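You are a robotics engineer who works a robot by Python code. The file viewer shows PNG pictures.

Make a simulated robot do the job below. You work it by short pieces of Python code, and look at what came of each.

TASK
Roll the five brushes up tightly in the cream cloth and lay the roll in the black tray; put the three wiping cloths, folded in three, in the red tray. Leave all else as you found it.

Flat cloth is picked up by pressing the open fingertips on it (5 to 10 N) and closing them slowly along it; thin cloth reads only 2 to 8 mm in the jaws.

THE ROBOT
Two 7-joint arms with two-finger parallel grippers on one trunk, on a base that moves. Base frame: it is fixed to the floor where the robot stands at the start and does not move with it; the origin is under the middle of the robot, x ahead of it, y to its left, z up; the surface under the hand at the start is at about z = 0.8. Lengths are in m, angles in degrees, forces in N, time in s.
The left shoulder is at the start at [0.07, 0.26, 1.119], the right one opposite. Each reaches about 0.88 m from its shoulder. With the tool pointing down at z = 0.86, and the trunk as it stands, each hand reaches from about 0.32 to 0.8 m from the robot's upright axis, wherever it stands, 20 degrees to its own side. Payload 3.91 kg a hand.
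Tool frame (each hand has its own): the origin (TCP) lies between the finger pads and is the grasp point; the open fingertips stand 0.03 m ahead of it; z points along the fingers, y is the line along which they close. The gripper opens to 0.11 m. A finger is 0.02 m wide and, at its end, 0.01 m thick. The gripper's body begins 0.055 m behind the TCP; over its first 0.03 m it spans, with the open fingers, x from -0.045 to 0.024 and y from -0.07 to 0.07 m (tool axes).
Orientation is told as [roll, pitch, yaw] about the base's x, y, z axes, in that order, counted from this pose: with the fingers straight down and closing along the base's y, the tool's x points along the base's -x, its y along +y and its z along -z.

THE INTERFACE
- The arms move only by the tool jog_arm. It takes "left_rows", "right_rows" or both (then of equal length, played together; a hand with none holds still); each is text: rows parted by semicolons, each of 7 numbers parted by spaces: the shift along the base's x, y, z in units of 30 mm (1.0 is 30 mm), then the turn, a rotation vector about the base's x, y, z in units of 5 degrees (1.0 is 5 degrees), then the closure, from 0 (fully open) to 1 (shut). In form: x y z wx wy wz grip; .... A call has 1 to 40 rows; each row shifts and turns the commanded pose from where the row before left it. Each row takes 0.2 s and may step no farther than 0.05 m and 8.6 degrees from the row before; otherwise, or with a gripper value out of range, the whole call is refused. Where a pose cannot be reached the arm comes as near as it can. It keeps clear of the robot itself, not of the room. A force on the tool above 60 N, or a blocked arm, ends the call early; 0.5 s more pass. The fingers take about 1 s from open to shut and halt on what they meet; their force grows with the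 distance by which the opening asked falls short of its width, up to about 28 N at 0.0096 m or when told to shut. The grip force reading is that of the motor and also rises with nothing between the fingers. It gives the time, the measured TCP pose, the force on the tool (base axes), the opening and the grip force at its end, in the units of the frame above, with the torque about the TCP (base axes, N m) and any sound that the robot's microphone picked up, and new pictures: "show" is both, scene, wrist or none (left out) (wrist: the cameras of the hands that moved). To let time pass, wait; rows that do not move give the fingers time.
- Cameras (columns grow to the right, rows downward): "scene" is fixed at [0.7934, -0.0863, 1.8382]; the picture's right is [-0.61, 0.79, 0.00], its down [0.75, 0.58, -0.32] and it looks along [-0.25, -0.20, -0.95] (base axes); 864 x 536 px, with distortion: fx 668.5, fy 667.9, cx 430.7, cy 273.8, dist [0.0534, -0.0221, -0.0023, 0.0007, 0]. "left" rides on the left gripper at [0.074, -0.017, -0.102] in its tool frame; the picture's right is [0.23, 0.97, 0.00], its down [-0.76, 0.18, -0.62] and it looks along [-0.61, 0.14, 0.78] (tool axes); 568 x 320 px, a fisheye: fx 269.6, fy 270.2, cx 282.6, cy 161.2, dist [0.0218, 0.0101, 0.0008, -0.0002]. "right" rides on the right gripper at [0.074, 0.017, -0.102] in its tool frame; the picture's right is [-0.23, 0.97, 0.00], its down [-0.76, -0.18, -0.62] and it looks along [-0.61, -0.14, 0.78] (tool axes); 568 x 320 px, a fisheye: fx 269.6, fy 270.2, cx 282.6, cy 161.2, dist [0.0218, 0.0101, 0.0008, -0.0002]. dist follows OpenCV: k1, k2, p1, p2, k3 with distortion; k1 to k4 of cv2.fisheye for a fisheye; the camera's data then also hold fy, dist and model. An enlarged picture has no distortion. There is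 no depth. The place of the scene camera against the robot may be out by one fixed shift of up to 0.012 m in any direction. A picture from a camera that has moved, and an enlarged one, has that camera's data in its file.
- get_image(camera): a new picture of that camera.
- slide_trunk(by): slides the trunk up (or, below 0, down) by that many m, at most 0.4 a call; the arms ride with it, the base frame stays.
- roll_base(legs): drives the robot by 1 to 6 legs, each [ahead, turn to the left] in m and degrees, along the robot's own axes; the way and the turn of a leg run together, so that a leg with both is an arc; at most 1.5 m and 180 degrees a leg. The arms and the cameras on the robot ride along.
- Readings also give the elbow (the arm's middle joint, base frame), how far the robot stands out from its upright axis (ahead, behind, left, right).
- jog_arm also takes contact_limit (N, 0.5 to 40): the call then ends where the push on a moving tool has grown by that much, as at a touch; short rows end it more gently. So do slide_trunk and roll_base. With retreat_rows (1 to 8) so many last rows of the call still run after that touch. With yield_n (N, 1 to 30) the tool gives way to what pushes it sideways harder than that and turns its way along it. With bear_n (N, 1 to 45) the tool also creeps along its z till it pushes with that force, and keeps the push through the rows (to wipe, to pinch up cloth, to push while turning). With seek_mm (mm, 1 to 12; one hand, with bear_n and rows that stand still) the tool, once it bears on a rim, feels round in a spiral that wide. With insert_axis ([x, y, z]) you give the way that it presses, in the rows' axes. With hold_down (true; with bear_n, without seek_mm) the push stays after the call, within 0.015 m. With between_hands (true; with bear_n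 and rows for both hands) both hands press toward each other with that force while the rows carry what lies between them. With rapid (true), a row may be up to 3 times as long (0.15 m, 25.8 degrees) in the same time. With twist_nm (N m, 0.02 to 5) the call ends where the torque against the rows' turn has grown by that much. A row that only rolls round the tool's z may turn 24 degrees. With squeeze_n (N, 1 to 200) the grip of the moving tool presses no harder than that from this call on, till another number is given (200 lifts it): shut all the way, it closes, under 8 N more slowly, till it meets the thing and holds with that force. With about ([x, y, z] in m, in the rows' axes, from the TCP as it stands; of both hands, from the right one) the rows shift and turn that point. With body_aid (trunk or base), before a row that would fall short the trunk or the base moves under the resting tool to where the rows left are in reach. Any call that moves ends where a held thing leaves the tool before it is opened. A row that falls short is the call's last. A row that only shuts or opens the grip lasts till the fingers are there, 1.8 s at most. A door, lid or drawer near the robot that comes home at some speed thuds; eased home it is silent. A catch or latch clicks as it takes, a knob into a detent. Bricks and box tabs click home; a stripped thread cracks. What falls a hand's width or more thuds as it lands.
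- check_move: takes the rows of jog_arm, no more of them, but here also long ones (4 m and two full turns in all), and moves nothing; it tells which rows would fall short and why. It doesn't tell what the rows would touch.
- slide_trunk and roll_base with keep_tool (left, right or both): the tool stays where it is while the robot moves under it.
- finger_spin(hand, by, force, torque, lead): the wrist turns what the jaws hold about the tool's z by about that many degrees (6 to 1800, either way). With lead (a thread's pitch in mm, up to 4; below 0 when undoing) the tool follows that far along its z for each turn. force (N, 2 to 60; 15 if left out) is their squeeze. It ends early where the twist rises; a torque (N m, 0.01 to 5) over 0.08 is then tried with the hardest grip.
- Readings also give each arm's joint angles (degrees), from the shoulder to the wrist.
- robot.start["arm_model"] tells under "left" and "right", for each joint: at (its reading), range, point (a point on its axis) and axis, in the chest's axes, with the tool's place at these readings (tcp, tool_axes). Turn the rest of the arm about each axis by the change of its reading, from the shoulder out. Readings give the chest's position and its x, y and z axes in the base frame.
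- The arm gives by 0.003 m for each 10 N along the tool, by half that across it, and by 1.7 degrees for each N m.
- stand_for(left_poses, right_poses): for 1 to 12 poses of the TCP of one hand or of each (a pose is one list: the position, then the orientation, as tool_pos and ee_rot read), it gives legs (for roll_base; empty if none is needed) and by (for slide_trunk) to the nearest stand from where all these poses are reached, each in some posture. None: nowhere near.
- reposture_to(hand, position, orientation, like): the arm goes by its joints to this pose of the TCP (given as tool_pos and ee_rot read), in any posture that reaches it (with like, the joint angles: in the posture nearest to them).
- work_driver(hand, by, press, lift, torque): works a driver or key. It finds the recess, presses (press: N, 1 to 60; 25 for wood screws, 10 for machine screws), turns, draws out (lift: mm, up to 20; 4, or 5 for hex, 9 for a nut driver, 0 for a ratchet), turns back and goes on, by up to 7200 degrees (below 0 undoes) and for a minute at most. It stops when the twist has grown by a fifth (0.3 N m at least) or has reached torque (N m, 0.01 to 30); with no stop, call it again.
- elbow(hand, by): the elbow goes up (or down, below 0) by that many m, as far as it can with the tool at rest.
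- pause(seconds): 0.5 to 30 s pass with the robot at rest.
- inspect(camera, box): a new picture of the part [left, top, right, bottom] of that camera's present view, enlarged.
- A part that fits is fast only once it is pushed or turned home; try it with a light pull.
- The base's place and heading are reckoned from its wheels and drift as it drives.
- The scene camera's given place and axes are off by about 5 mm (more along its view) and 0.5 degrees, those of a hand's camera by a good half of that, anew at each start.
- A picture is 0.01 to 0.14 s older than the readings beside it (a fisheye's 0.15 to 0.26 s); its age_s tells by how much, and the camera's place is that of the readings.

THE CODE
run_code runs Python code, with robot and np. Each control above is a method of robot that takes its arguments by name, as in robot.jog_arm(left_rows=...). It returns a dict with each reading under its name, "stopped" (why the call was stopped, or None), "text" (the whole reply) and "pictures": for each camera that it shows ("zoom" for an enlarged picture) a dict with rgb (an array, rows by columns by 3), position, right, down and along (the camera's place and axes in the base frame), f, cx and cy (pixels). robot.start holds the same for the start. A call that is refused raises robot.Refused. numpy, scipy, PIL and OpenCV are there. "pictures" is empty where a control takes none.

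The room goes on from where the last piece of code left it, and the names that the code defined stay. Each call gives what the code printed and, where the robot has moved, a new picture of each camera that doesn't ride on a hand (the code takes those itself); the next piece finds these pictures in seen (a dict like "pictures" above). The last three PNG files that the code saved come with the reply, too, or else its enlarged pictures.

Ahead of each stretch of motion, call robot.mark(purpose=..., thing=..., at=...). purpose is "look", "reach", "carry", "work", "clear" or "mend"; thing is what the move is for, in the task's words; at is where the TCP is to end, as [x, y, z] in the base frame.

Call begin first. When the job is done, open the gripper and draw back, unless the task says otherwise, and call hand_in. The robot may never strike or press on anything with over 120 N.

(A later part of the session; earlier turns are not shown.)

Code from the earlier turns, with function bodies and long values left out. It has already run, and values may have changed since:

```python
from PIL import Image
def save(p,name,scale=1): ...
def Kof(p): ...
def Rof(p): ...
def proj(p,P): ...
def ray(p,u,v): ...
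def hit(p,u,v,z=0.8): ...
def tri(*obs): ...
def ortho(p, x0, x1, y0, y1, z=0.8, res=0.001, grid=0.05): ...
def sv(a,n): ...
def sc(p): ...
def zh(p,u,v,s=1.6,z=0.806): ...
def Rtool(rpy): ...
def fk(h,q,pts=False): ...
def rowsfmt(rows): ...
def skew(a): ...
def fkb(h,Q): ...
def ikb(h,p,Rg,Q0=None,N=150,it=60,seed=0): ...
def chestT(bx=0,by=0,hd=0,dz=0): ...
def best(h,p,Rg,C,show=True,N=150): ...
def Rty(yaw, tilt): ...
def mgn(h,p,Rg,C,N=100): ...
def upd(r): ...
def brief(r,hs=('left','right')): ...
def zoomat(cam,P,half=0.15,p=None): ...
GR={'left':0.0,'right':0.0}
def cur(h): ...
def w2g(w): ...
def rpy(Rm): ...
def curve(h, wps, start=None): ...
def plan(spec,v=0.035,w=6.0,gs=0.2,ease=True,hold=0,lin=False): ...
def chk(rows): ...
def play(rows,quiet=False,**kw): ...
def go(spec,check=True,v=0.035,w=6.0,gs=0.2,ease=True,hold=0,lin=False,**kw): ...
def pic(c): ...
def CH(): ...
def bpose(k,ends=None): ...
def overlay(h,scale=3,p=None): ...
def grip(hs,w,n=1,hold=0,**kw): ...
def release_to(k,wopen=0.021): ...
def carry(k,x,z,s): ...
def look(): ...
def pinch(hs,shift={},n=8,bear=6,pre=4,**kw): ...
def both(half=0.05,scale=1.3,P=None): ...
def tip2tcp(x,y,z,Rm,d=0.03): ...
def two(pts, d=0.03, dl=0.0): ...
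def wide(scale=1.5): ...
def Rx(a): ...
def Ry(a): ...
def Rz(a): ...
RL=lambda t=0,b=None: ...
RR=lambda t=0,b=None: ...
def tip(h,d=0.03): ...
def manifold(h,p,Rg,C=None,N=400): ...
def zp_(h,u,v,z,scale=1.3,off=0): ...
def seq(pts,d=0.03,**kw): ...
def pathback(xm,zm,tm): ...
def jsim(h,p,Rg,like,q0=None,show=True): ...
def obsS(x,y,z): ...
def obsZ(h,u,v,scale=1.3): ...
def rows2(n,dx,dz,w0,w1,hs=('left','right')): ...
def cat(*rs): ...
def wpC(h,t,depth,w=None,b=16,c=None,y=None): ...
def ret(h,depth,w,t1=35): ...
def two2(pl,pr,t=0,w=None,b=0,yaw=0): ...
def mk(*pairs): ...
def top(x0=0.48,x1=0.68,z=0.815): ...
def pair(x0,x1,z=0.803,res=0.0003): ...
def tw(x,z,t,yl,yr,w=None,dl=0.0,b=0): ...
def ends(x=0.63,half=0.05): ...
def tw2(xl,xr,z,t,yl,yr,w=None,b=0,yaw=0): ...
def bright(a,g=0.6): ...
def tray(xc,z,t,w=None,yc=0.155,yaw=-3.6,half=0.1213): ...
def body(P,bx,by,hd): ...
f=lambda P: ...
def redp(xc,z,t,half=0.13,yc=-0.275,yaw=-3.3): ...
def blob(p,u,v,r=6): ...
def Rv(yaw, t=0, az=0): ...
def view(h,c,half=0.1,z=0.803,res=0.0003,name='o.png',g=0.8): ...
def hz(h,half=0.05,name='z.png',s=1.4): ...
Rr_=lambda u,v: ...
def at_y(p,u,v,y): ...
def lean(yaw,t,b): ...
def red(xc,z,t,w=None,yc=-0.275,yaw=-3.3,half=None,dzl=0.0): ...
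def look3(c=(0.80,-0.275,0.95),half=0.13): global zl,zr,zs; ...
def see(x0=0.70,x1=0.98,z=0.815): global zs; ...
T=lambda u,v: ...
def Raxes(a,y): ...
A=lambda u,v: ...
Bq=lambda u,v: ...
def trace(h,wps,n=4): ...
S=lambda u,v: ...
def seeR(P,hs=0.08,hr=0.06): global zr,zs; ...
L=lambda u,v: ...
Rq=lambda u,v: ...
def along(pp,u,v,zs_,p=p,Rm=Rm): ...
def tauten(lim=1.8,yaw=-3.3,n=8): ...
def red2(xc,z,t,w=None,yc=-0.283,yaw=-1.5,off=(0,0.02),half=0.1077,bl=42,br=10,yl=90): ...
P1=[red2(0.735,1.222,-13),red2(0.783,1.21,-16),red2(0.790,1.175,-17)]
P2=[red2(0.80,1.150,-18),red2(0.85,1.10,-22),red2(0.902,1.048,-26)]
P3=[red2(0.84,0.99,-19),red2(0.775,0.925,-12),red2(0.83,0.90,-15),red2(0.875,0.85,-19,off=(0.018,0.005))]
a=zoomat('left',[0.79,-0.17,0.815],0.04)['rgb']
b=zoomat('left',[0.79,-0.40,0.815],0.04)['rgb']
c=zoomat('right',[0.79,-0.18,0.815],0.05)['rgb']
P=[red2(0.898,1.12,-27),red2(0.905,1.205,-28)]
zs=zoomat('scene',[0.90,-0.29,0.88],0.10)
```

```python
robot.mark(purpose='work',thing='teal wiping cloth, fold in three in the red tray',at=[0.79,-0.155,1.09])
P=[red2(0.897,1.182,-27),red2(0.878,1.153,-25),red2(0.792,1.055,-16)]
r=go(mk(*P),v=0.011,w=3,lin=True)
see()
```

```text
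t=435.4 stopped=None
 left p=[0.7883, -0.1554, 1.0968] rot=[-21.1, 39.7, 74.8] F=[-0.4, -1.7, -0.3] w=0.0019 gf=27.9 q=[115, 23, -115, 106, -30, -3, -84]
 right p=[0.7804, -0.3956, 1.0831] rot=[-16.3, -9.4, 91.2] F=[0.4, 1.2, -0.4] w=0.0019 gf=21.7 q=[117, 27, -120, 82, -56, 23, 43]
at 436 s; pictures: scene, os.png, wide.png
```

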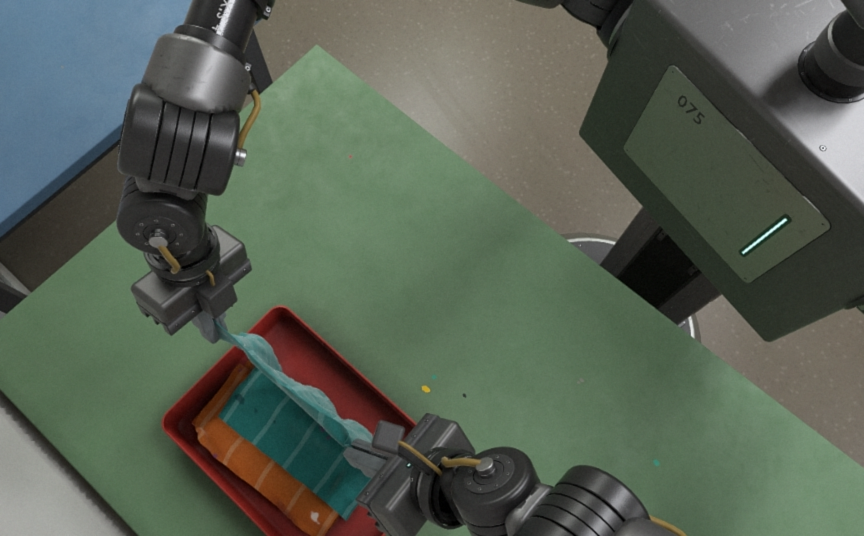

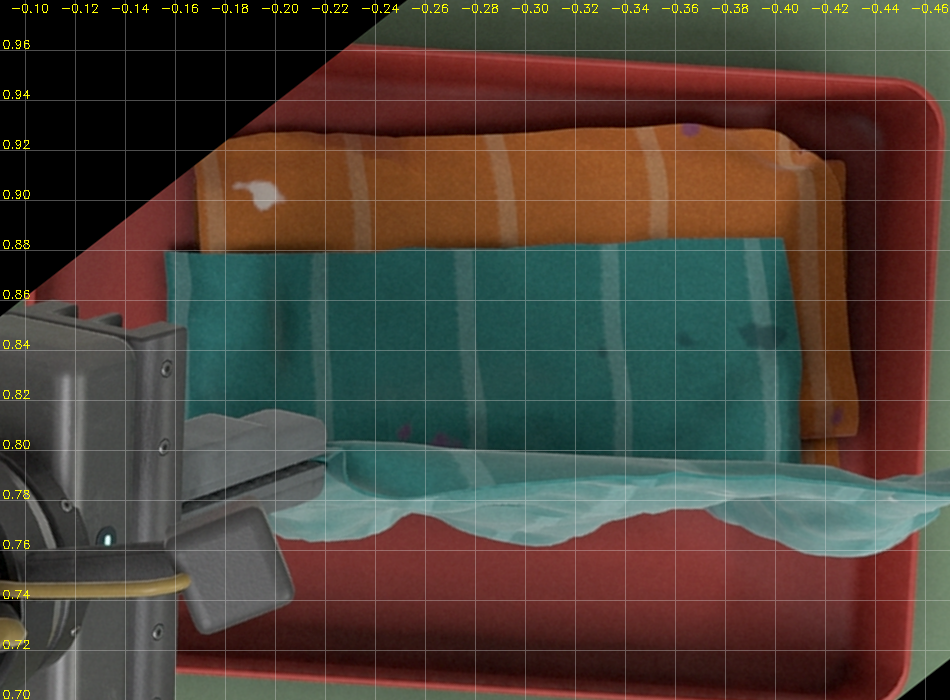

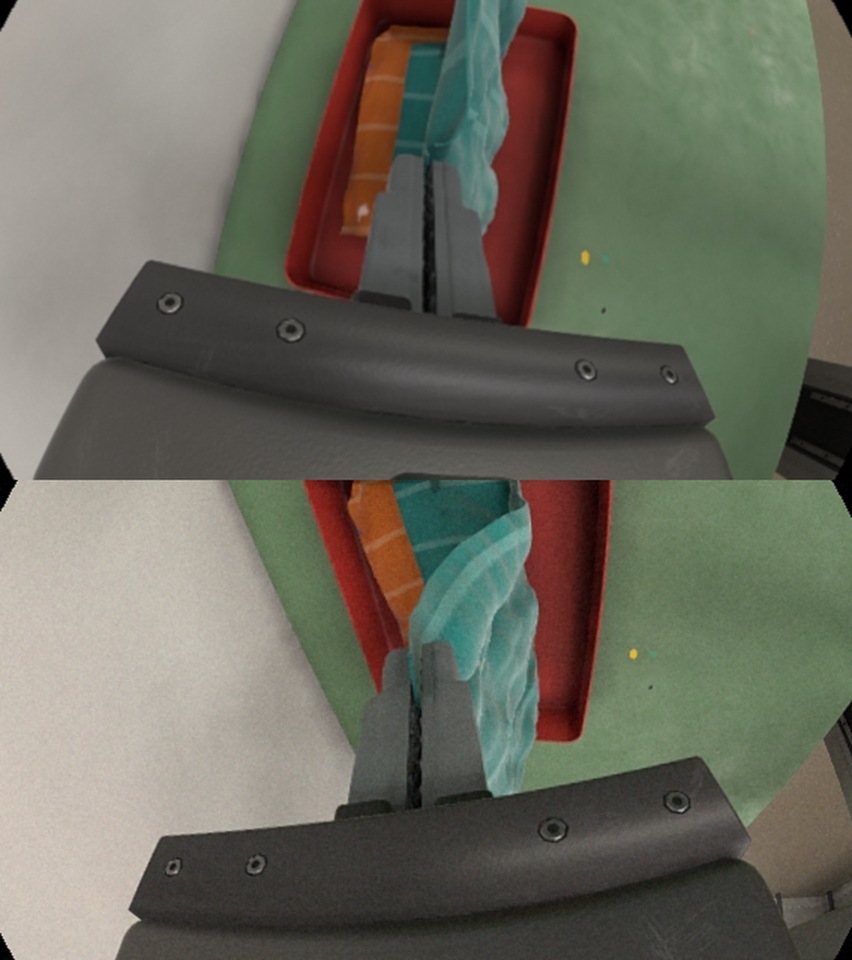

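```python
P=[red2(0.778,1.041,-15),red2(0.838,0.985,-20),red2(0.900,0.930,-25),red2(0.886,0.916,-24)]
r=go(mk(*P),v=0.012,w=3,lin=True)
see()
```

```text
t=440.2 stopped=None
 left p=[0.8809, -0.1548, 0.9568] rot=[-30.6, 37.9, 68.3] F=[-0.4, -1.8, 0.2] w=0.0019 gf=28.3 q=[97, 20, -122, 86, -16, -6, -106]
 right p=[0.8703, -0.3949, 0.9432] rot=[-24.6, -9.2, 92.9] F=[0.3, 1.4, -0.4] w=0.0019 gf=21.3 q=[97, 19, -120, 61, -41, 15, 34]
at 440 s; pictures: scene, os.png, wide.png
```

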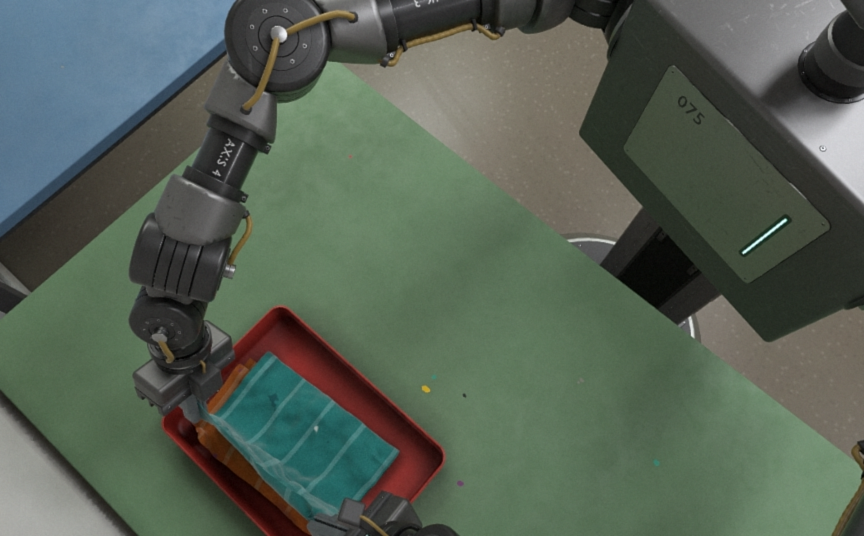

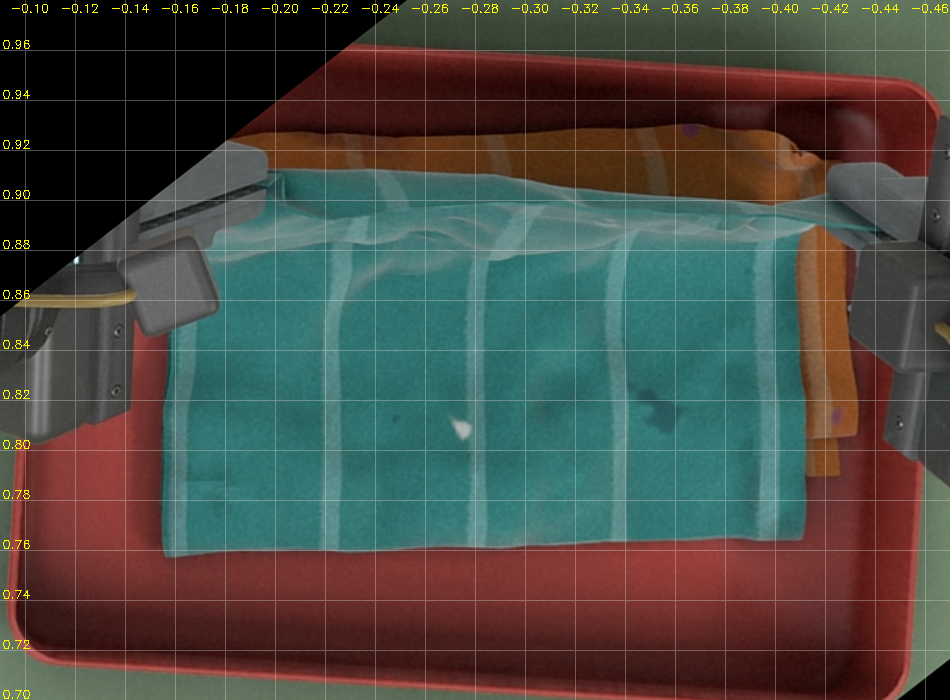

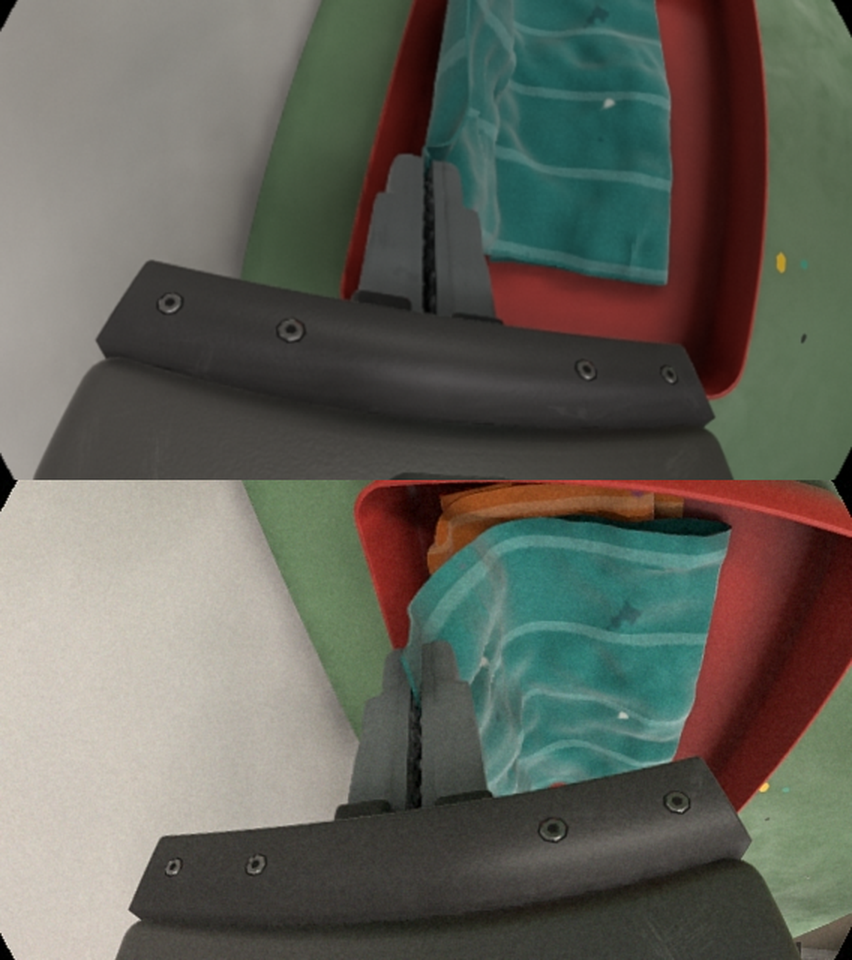

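```python
P=[red2(0.848,0.908,-19,off=(-0.008,0.018),bl=40),red2(0.815,0.882,-13,off=(-0.016,0.012),bl=38),red2(0.797,0.850,-8,off=(-0.021,0.002),bl=36)]
r=go(mk(*P),v=0.011,w=3)
see()
```

```text
t=443.7 stopped=None
 left p=[0.776, -0.1584, 0.8758] rot=[-10.1, 35.7, 82.9] F=[0.1, -3.0, 0.5] w=0.0019 gf=28.4 q=[92, 16, -123, 94, -22, -8, -92]
 right p=[0.7902, -0.3958, 0.8794] rot=[-7.9, -9.9, 89.8] F=[-0.1, 2.8, -0.4] w=0.0019 gf=21.5 q=[95, 19, -124, 66, -49, 21, 37]
at 444 s; pictures: scene, os.png, wide.png
```

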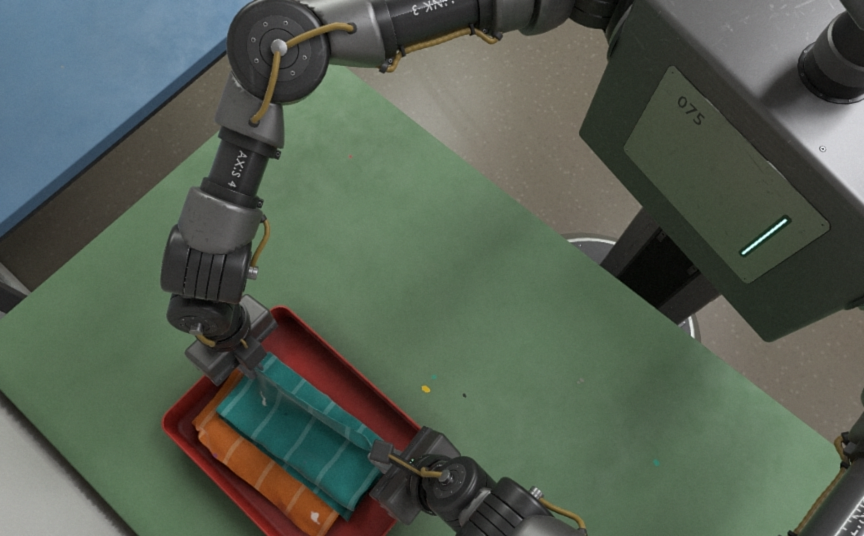

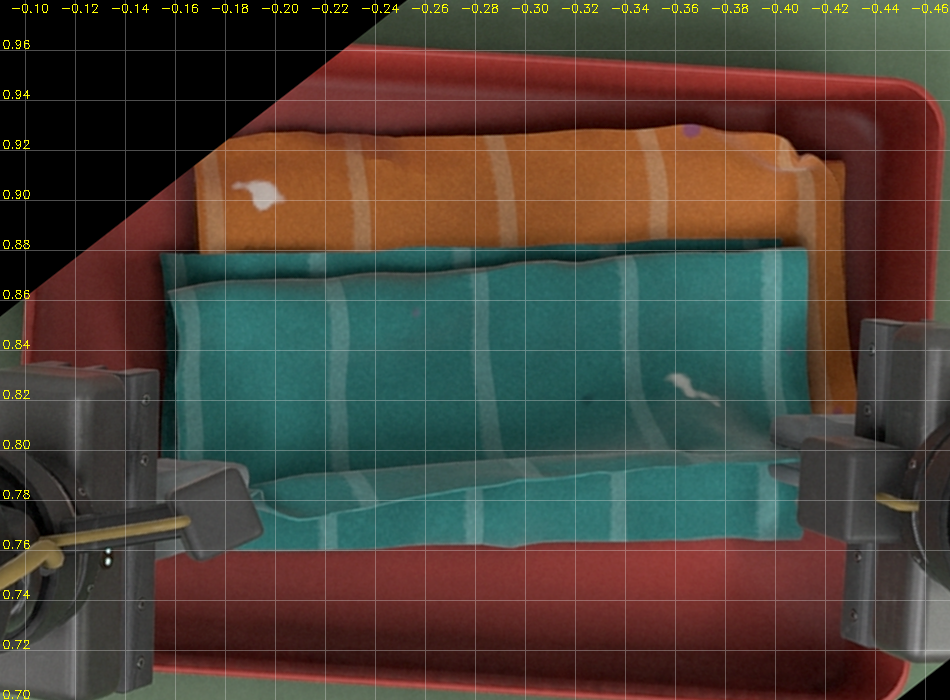

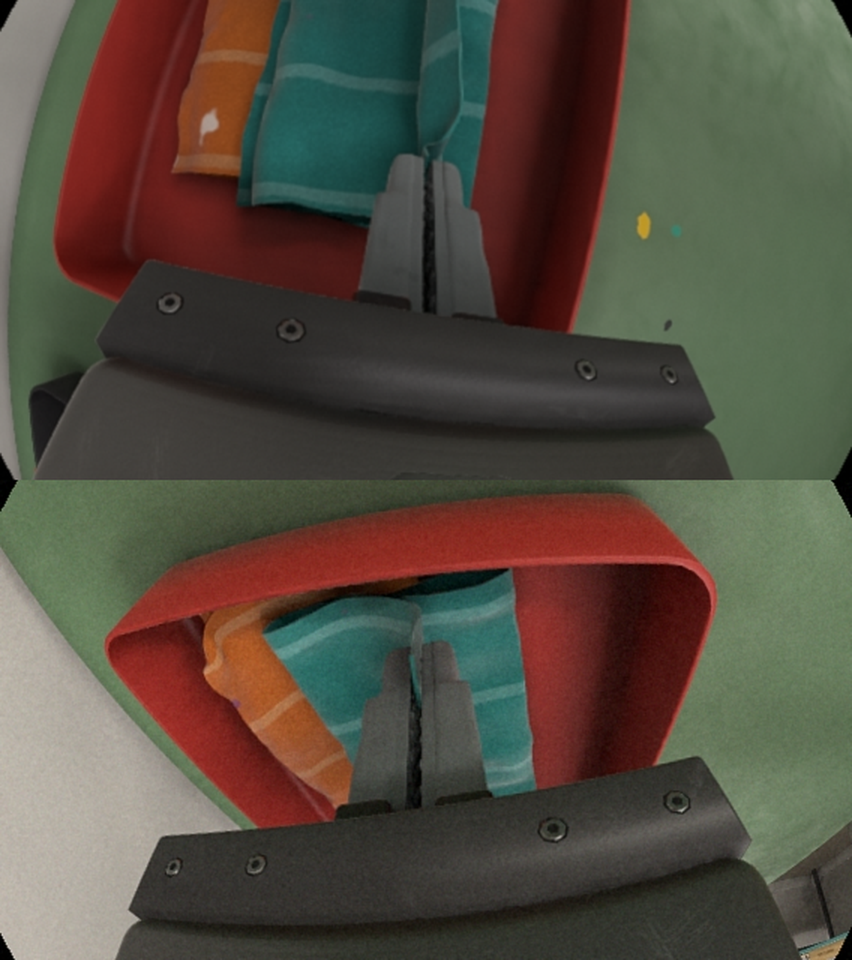

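```python
robot.mark(purpose='clear',thing='teal wiping cloth in the red tray',at=[0.76,-0.15,0.98])
r=play(cat(rows2(1,-0.004,0,0.022,0.022),rows2(3,0,0,0.022,0.022)),quiet=True)
P=[red2(0.776,0.862,-8,0.024,off=(-0.012,0.002),bl=36),red2(0.762,0.892,-8,0.026,off=(-0.006,0.002),bl=36,half=0.115),red2(0.755,0.95,-7,0.03,off=(0,0),bl=30,br=15,half=0.14)]
r=go(mk(*P),v=0.02,w=4)
see()
```

```text
t=447.1 stopped=None
 left p=[0.7561, -0.1281, 0.9757] rot=[-8.0, 29.4, 84.5] F=[-0.1, -0.3, 0.1] w=0.0288 gf=0.1 q=[106, 19, -120, 106, -34, -4, -80]
 right p=[0.7478, -0.4309, 0.9792] rot=[-7.5, -14.8, 90.5] F=[0.0, 0.1, -0.1] w=0.0279 gf=0.0 q=[106, 30, -122, 78, -54, 27, 36]
at 447 s; pictures: scene, os.png, wide.png
```

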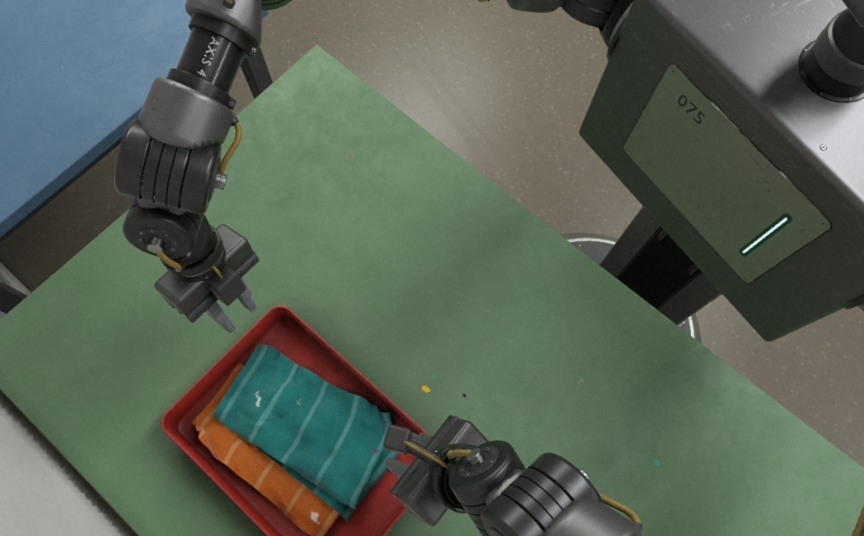

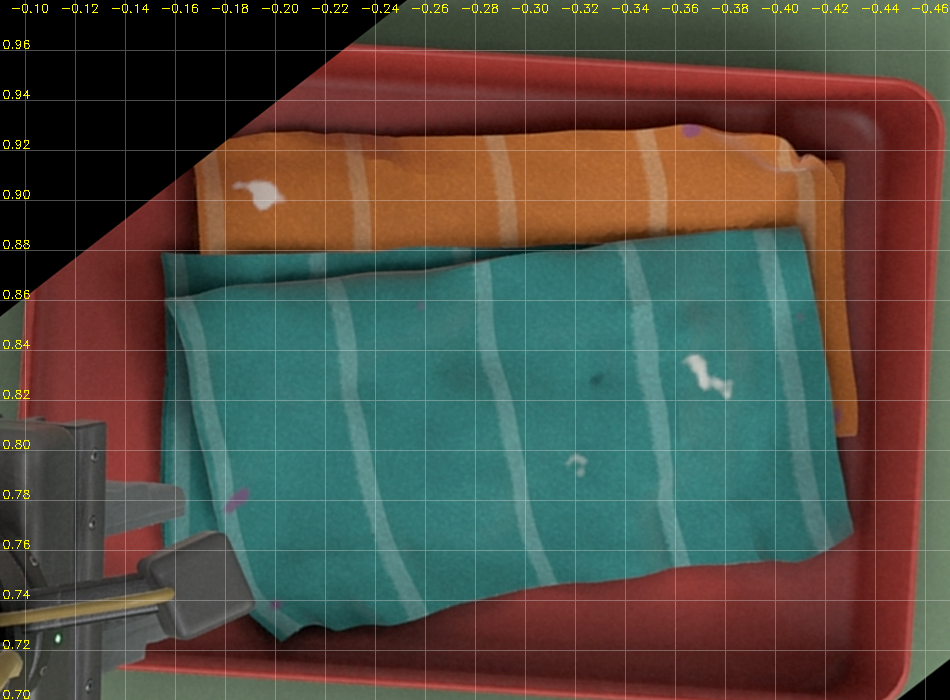

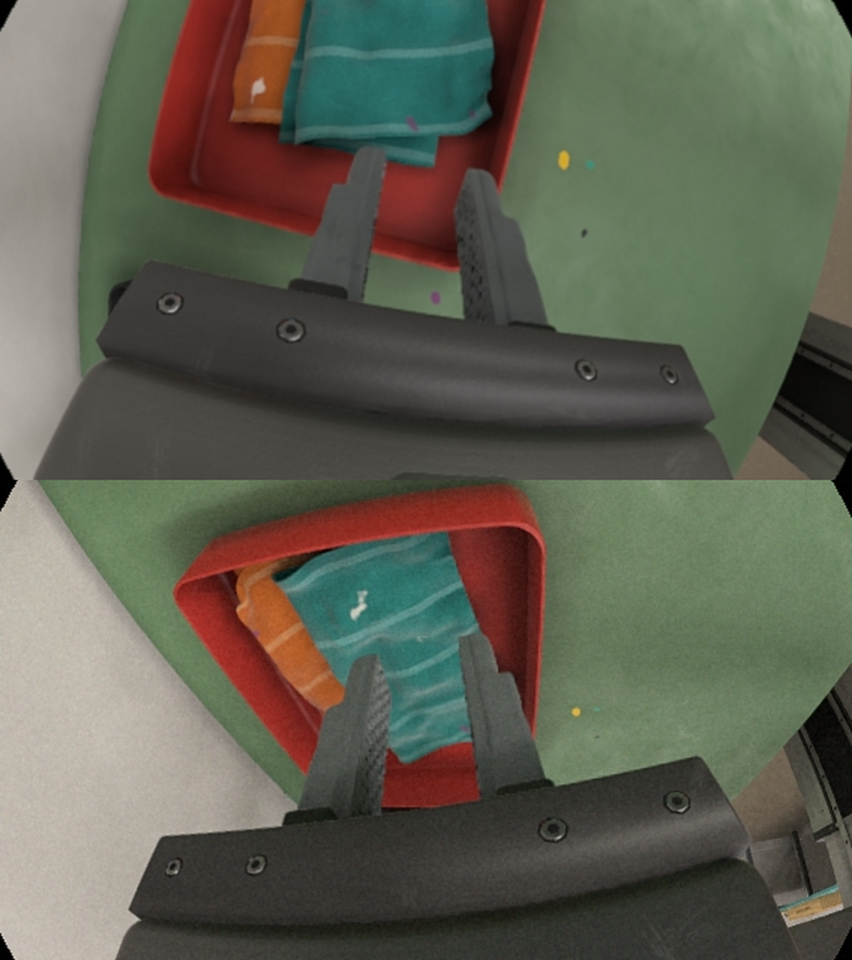

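```python
robot.mark(purpose='mend',thing='teal wiping cloth, skewed top layer',at=[0.742,-0.196,0.836])
Rm1=Rv(135,14,90);Rm2=Rv(183,0)
r=go({'left':[(tip2tcp(0.75,-0.165,0.925,Rm1),Rm1,0.028),(tip2tcp(0.743,-0.196,0.875,Rm2),Rm2,0.028)]},v=0.025,w=8)
view('left',[0.775,-0.20],half=0.08,z=0.812,res=0.00025);save(pic('left'),'w.png',2)
```

```text
t=450.7 stopped=None
 left p=[0.7426, -0.1956, 0.9048] rot=[0.1, 0.0, -176.9] F=[0.1, 0.0, 0.3] w=0.0288 gf=0.0 q=[95, -11, -114, 64, -70, 15, 7]
at 451 s; pictures: scene, o.png, w.png
```

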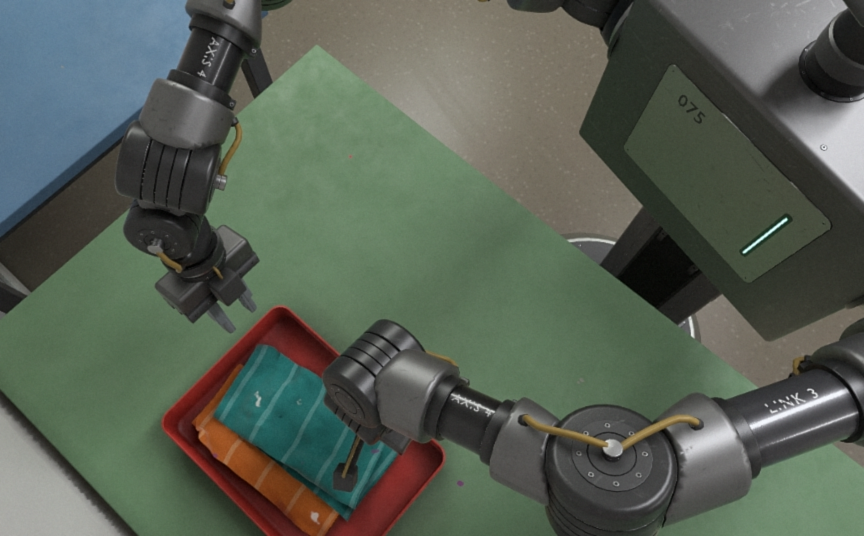

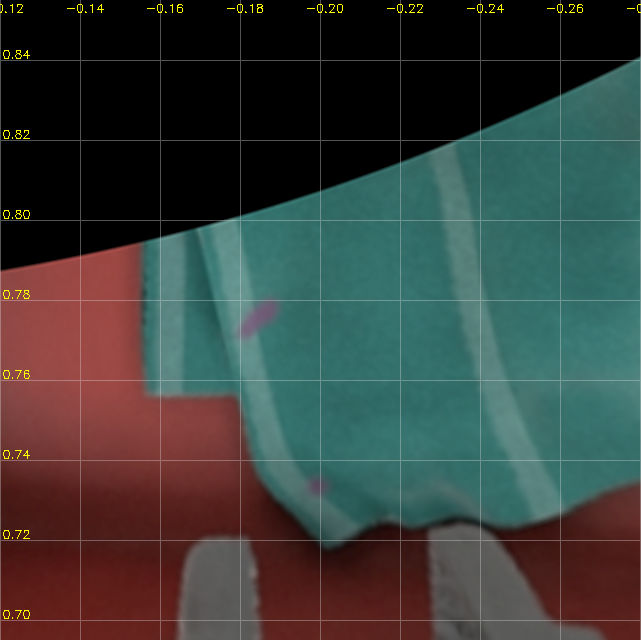

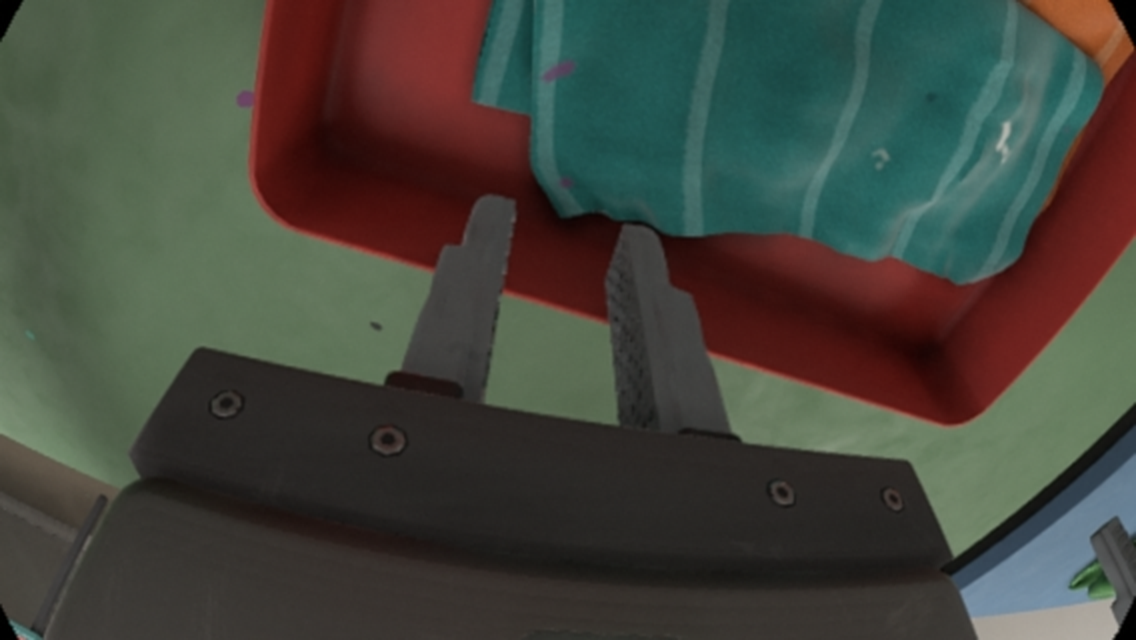

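```python
import inspect as _i
see()
pl=pic('left'); save(pl,'l.png',2)
print(cur('left'),cur('right'))
```

```text
(array([ 0.7426, -0.1956,  0.9048]), array([[ 9.98536670e-01,  5.40787306e-02,  9.43852863e-05],
       [ 5.40788130e-02, -9.98535149e-01, -1.74277438e-03],
       [ 0.00000000e+00,  1.74532837e-03, -9.99998477e-01]])) (array([ 0.7478, -0.4305,  0.9788]), array([[ 0.01012437, -0.99173965,  0.12786695],
       [-0.96677038,  0.02295834,  0.25461334],
       [-0.25544576, -0.12619578, -0.95855208]]))
at 451 s; pictures: os.png, wide.png, l.png
```

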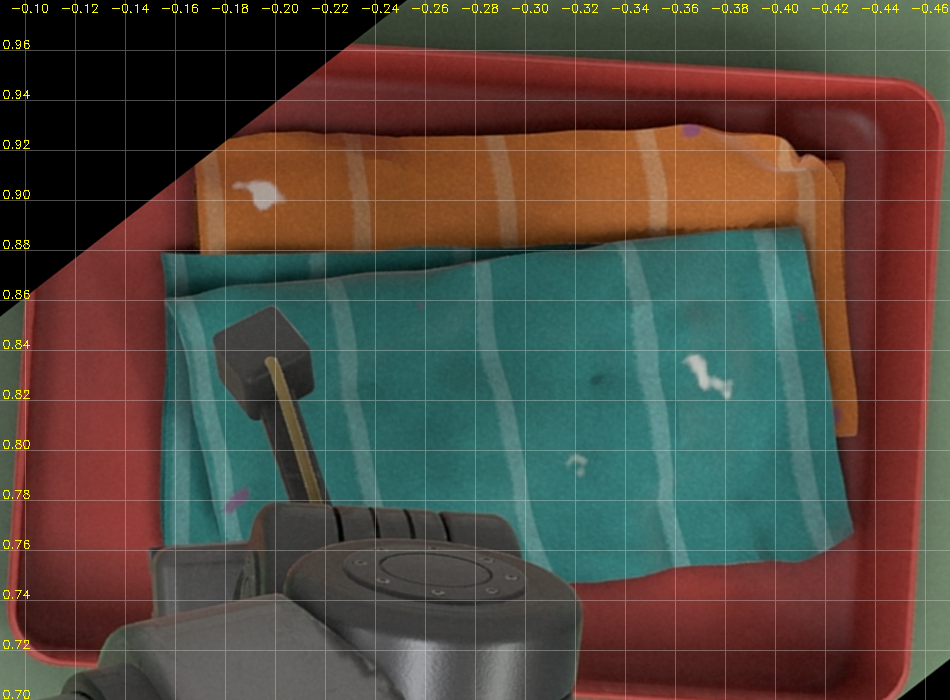

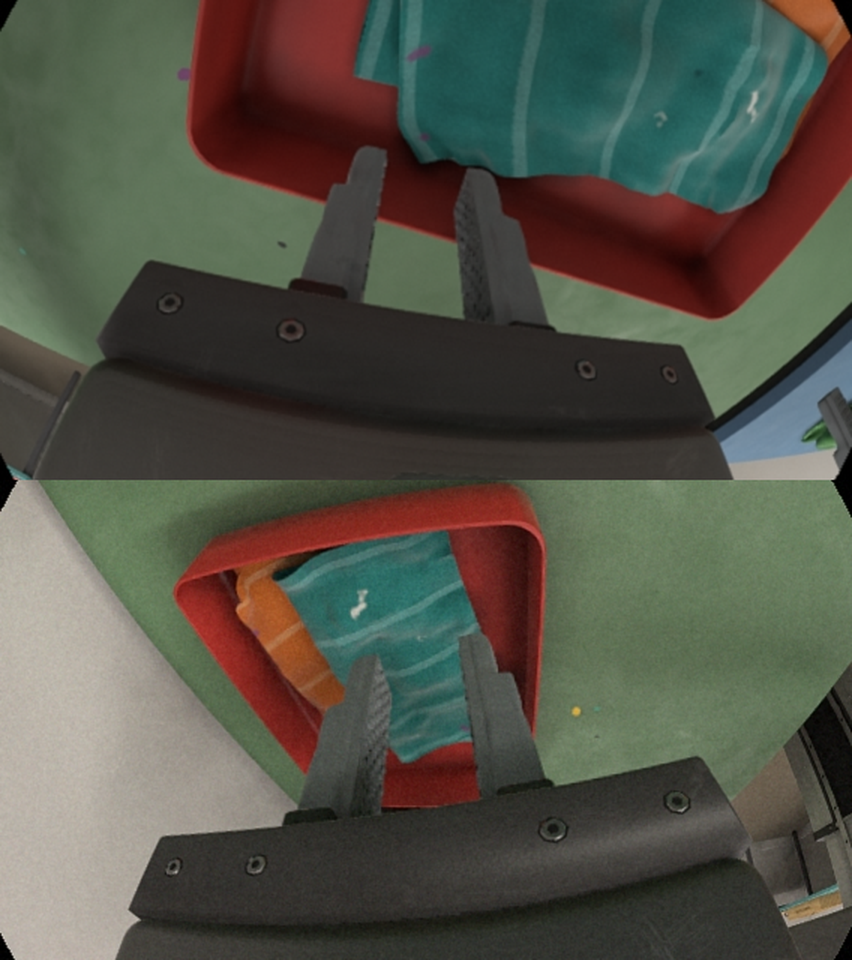

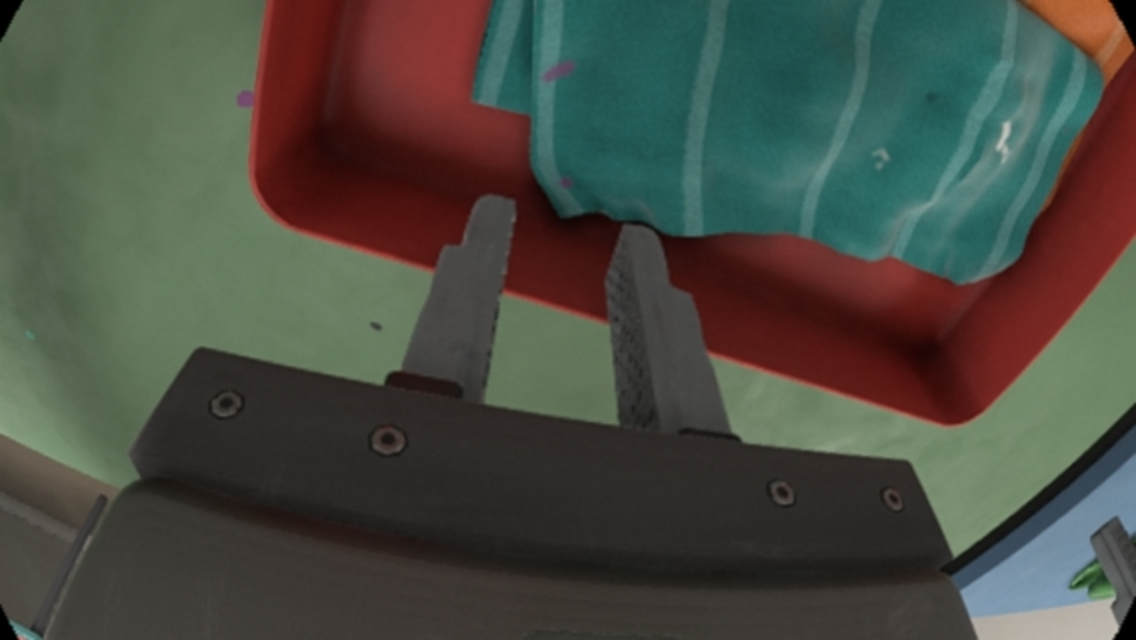

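```python
z=zoomat('left',[0.75,-0.2,0.81],0.07)
sv(bright(ortho(z,0.68,0.82,-0.27,-0.12,z=0.808,res=0.00018,grid=0.01),0.7),'o.png')
print(GR)
```

```text
{'left': 0.7454545454545454, 'right': 0.7272727272727273}
at 451 s; pictures: o.png
```

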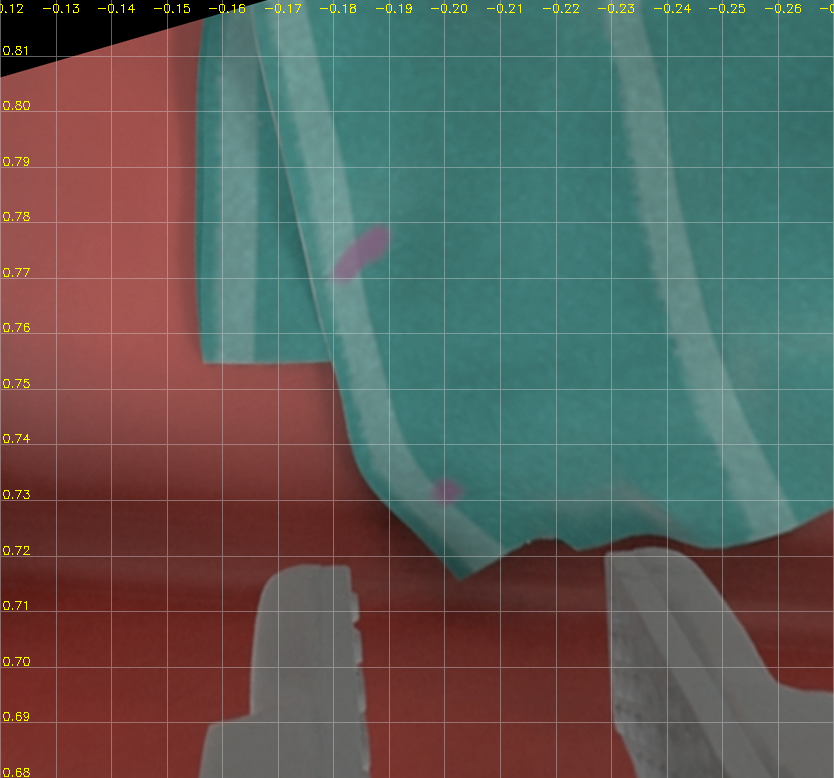

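```python
robot.mark(purpose='mend',thing='teal wiping cloth top corner',at=[0.7405,-0.191,0.835])
Rc=cur('left')[1]
go({'left':[([0.7405,-0.191,0.848],Rc,0.028)]},v=0.02)
go({'left':[([0.7405,-0.191,0.833],Rc,0.028)]},v=0.006,contact_limit=4)
hz('left',0.05)
print(cur('left')[0])
```

```text
t=452.0 stopped=None
 left p=[0.7405, -0.1914, 0.848] rot=[0.1, 0.0, -177.0] F=[0.0, 0.0, 0.0] w=0.0288 gf=0.0 q=[89, -11, -117, 61, -66, 12, 5]
t=453.6 stopped=stopped in row 5 (left hand): the force on the tool changed by as much as was asked; the commanded pose now lies on the row's line, as far along as the tool got
 left p=[0.741, -0.191, 0.8358] rot=[0.1, 0.1, -177.0] F=[-0.2, -0.1, 1.0] w=0.0288 gf=0.1 q=[88, -12, -117, 60, -65, 11, 5]
[ 0.741  -0.191   0.8358]
at 454 s; pictures: scene, z.png
```

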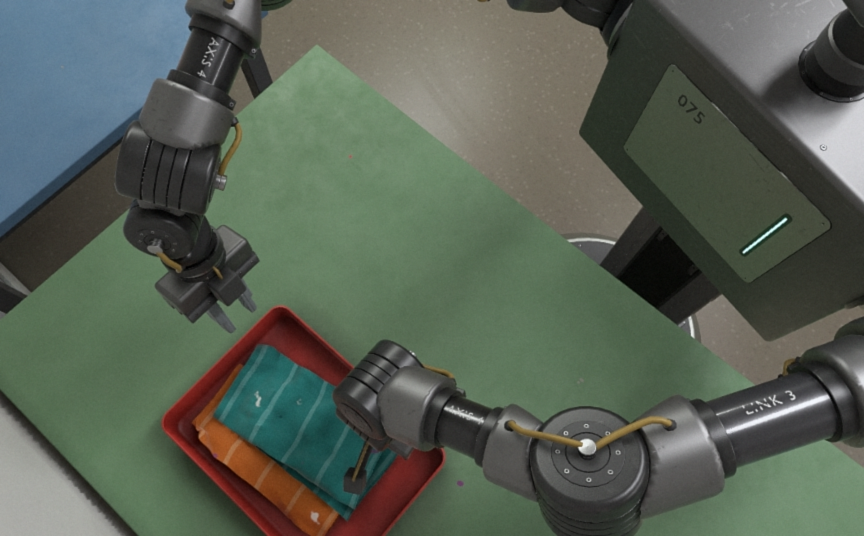

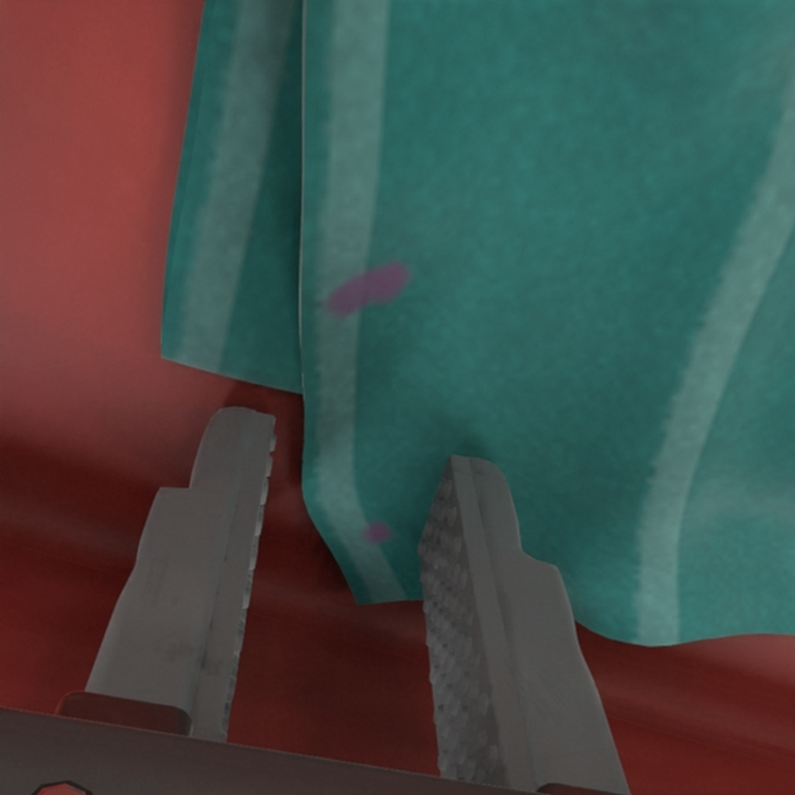

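```python
pinch(['left'],{'left':[0.0004,-0.008,0]},n=8,bear=5,pre=3)
hz('left',0.05)
```

```text
t=456.4 stopped=None
 left p=[0.7416, -0.1982, 0.8356] rot=[-0.2, 0.2, -176.8] F=[-0.2, 1.3, 5.5] w=0.0019 gf=20.9 q=[88, -14, -118, 56, -66, 12, 4]
at 456 s; pictures: scene, z.png
```

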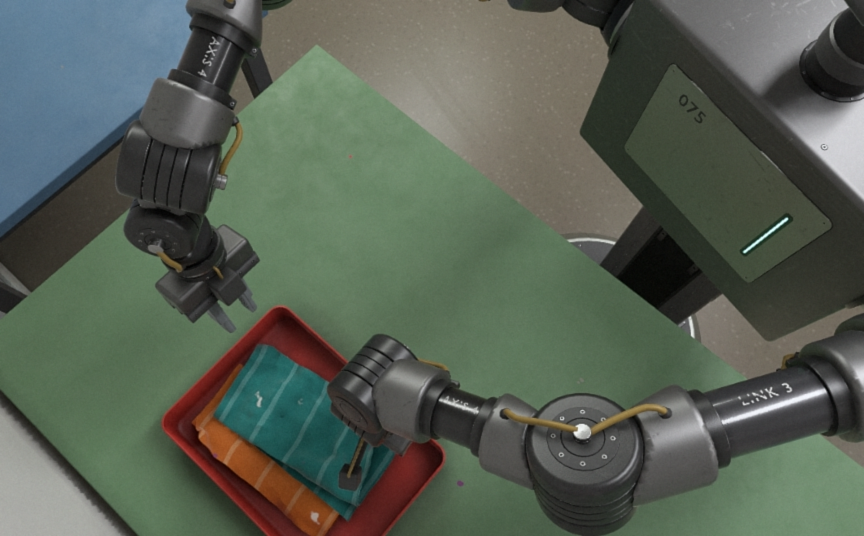

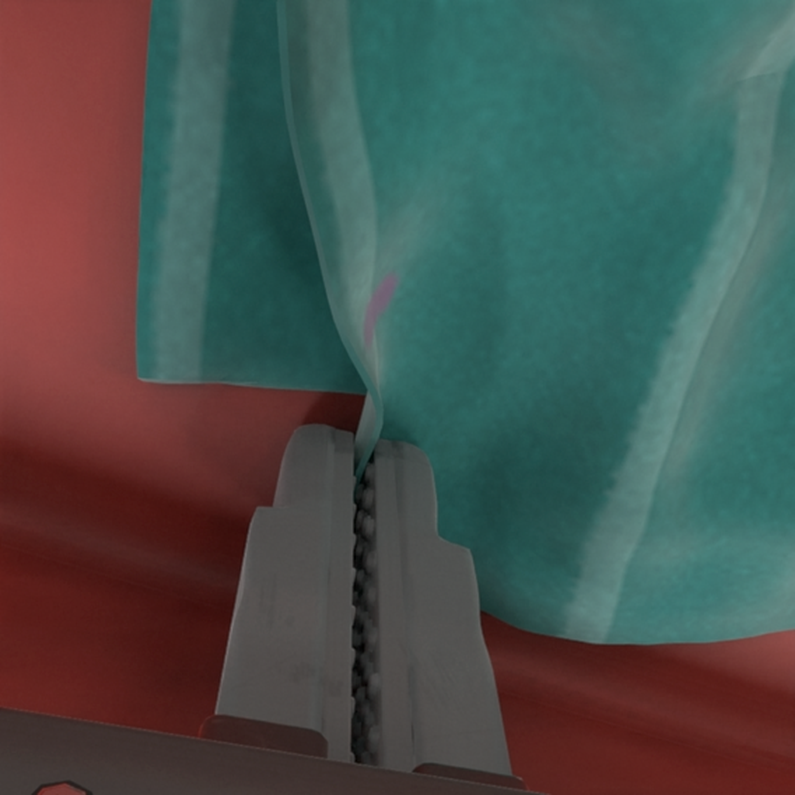

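```python
Rc=cur('left')[1]
go({'left':[([0.752,-0.193,0.868],Rc,None),([0.80,-0.179,0.893],Rc,None)]},v=0.015)
see()
```

```text
t=458.4 stopped=None
 left p=[0.8007, -0.1795, 0.8916] rot=[-0.2, 0.1, -176.8] F=[0.0, -0.2, -0.3] w=0.0019 gf=20.8 q=[93, -12, -120, 49, -68, 21, -5]
at 458 s; pictures: scene, os.png, wide.png
```

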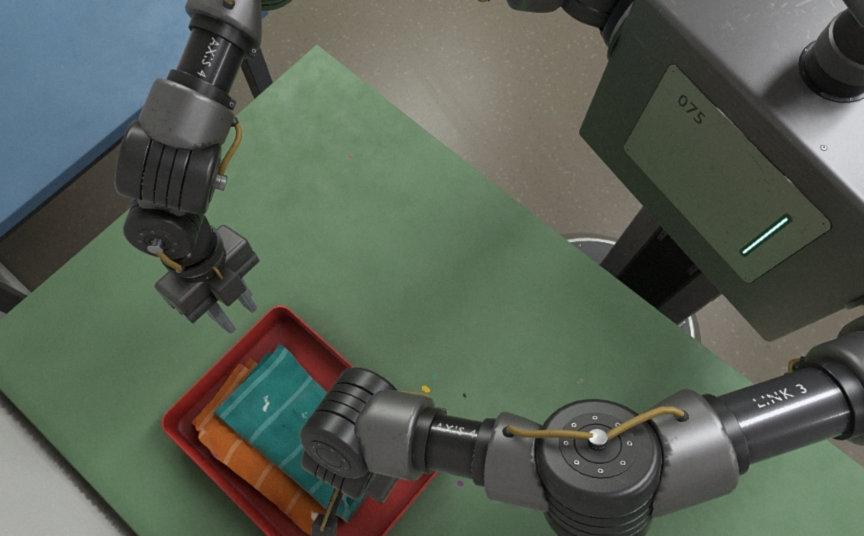

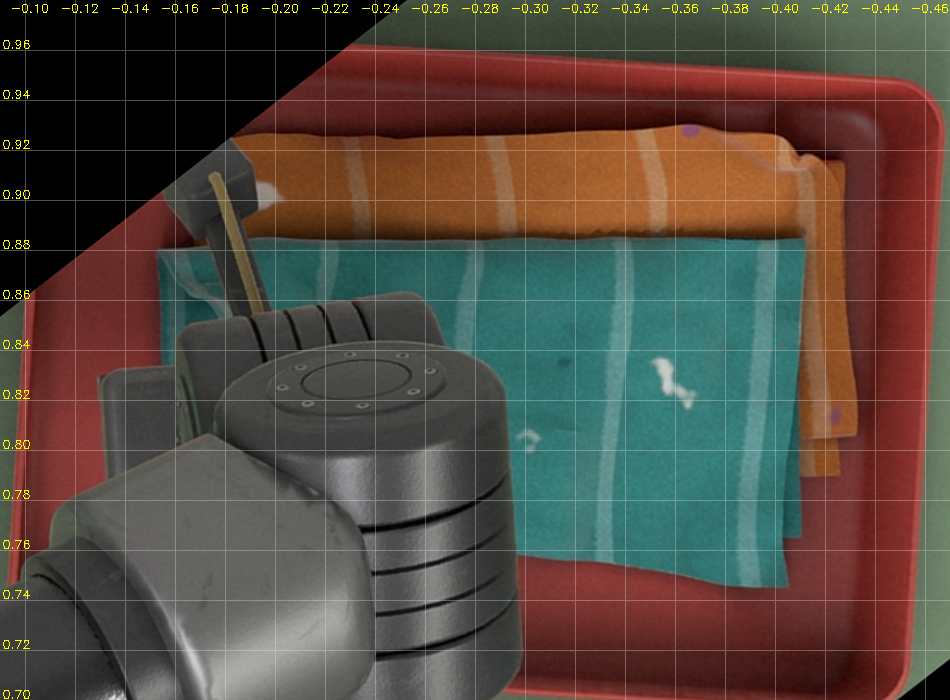

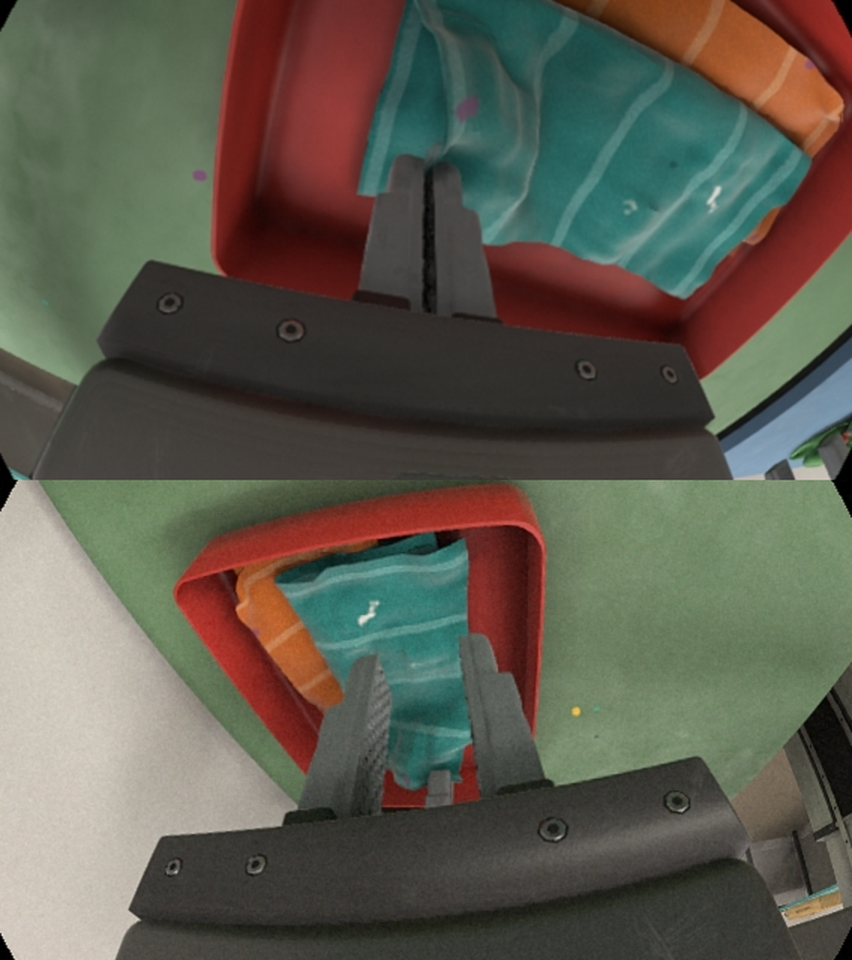

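```python
Rc=cur('left')[1]
go({'left':[([0.783,-0.174,0.875],Rc,None),([0.772,-0.171,0.853],Rc,None)]},v=0.012)
hz('left',0.07)
see()
```

```text
t=460.0 stopped=None
 left p=[0.7712, -0.1709, 0.8522] rot=[-0.2, 0.1, -176.8] F=[0.1, -0.1, 0.0] w=0.0019 gf=21.0 q=[89, -9, -117, 58, -66, 13, 1]
at 460 s; pictures: scene, z.png, os.png, wide.png
```

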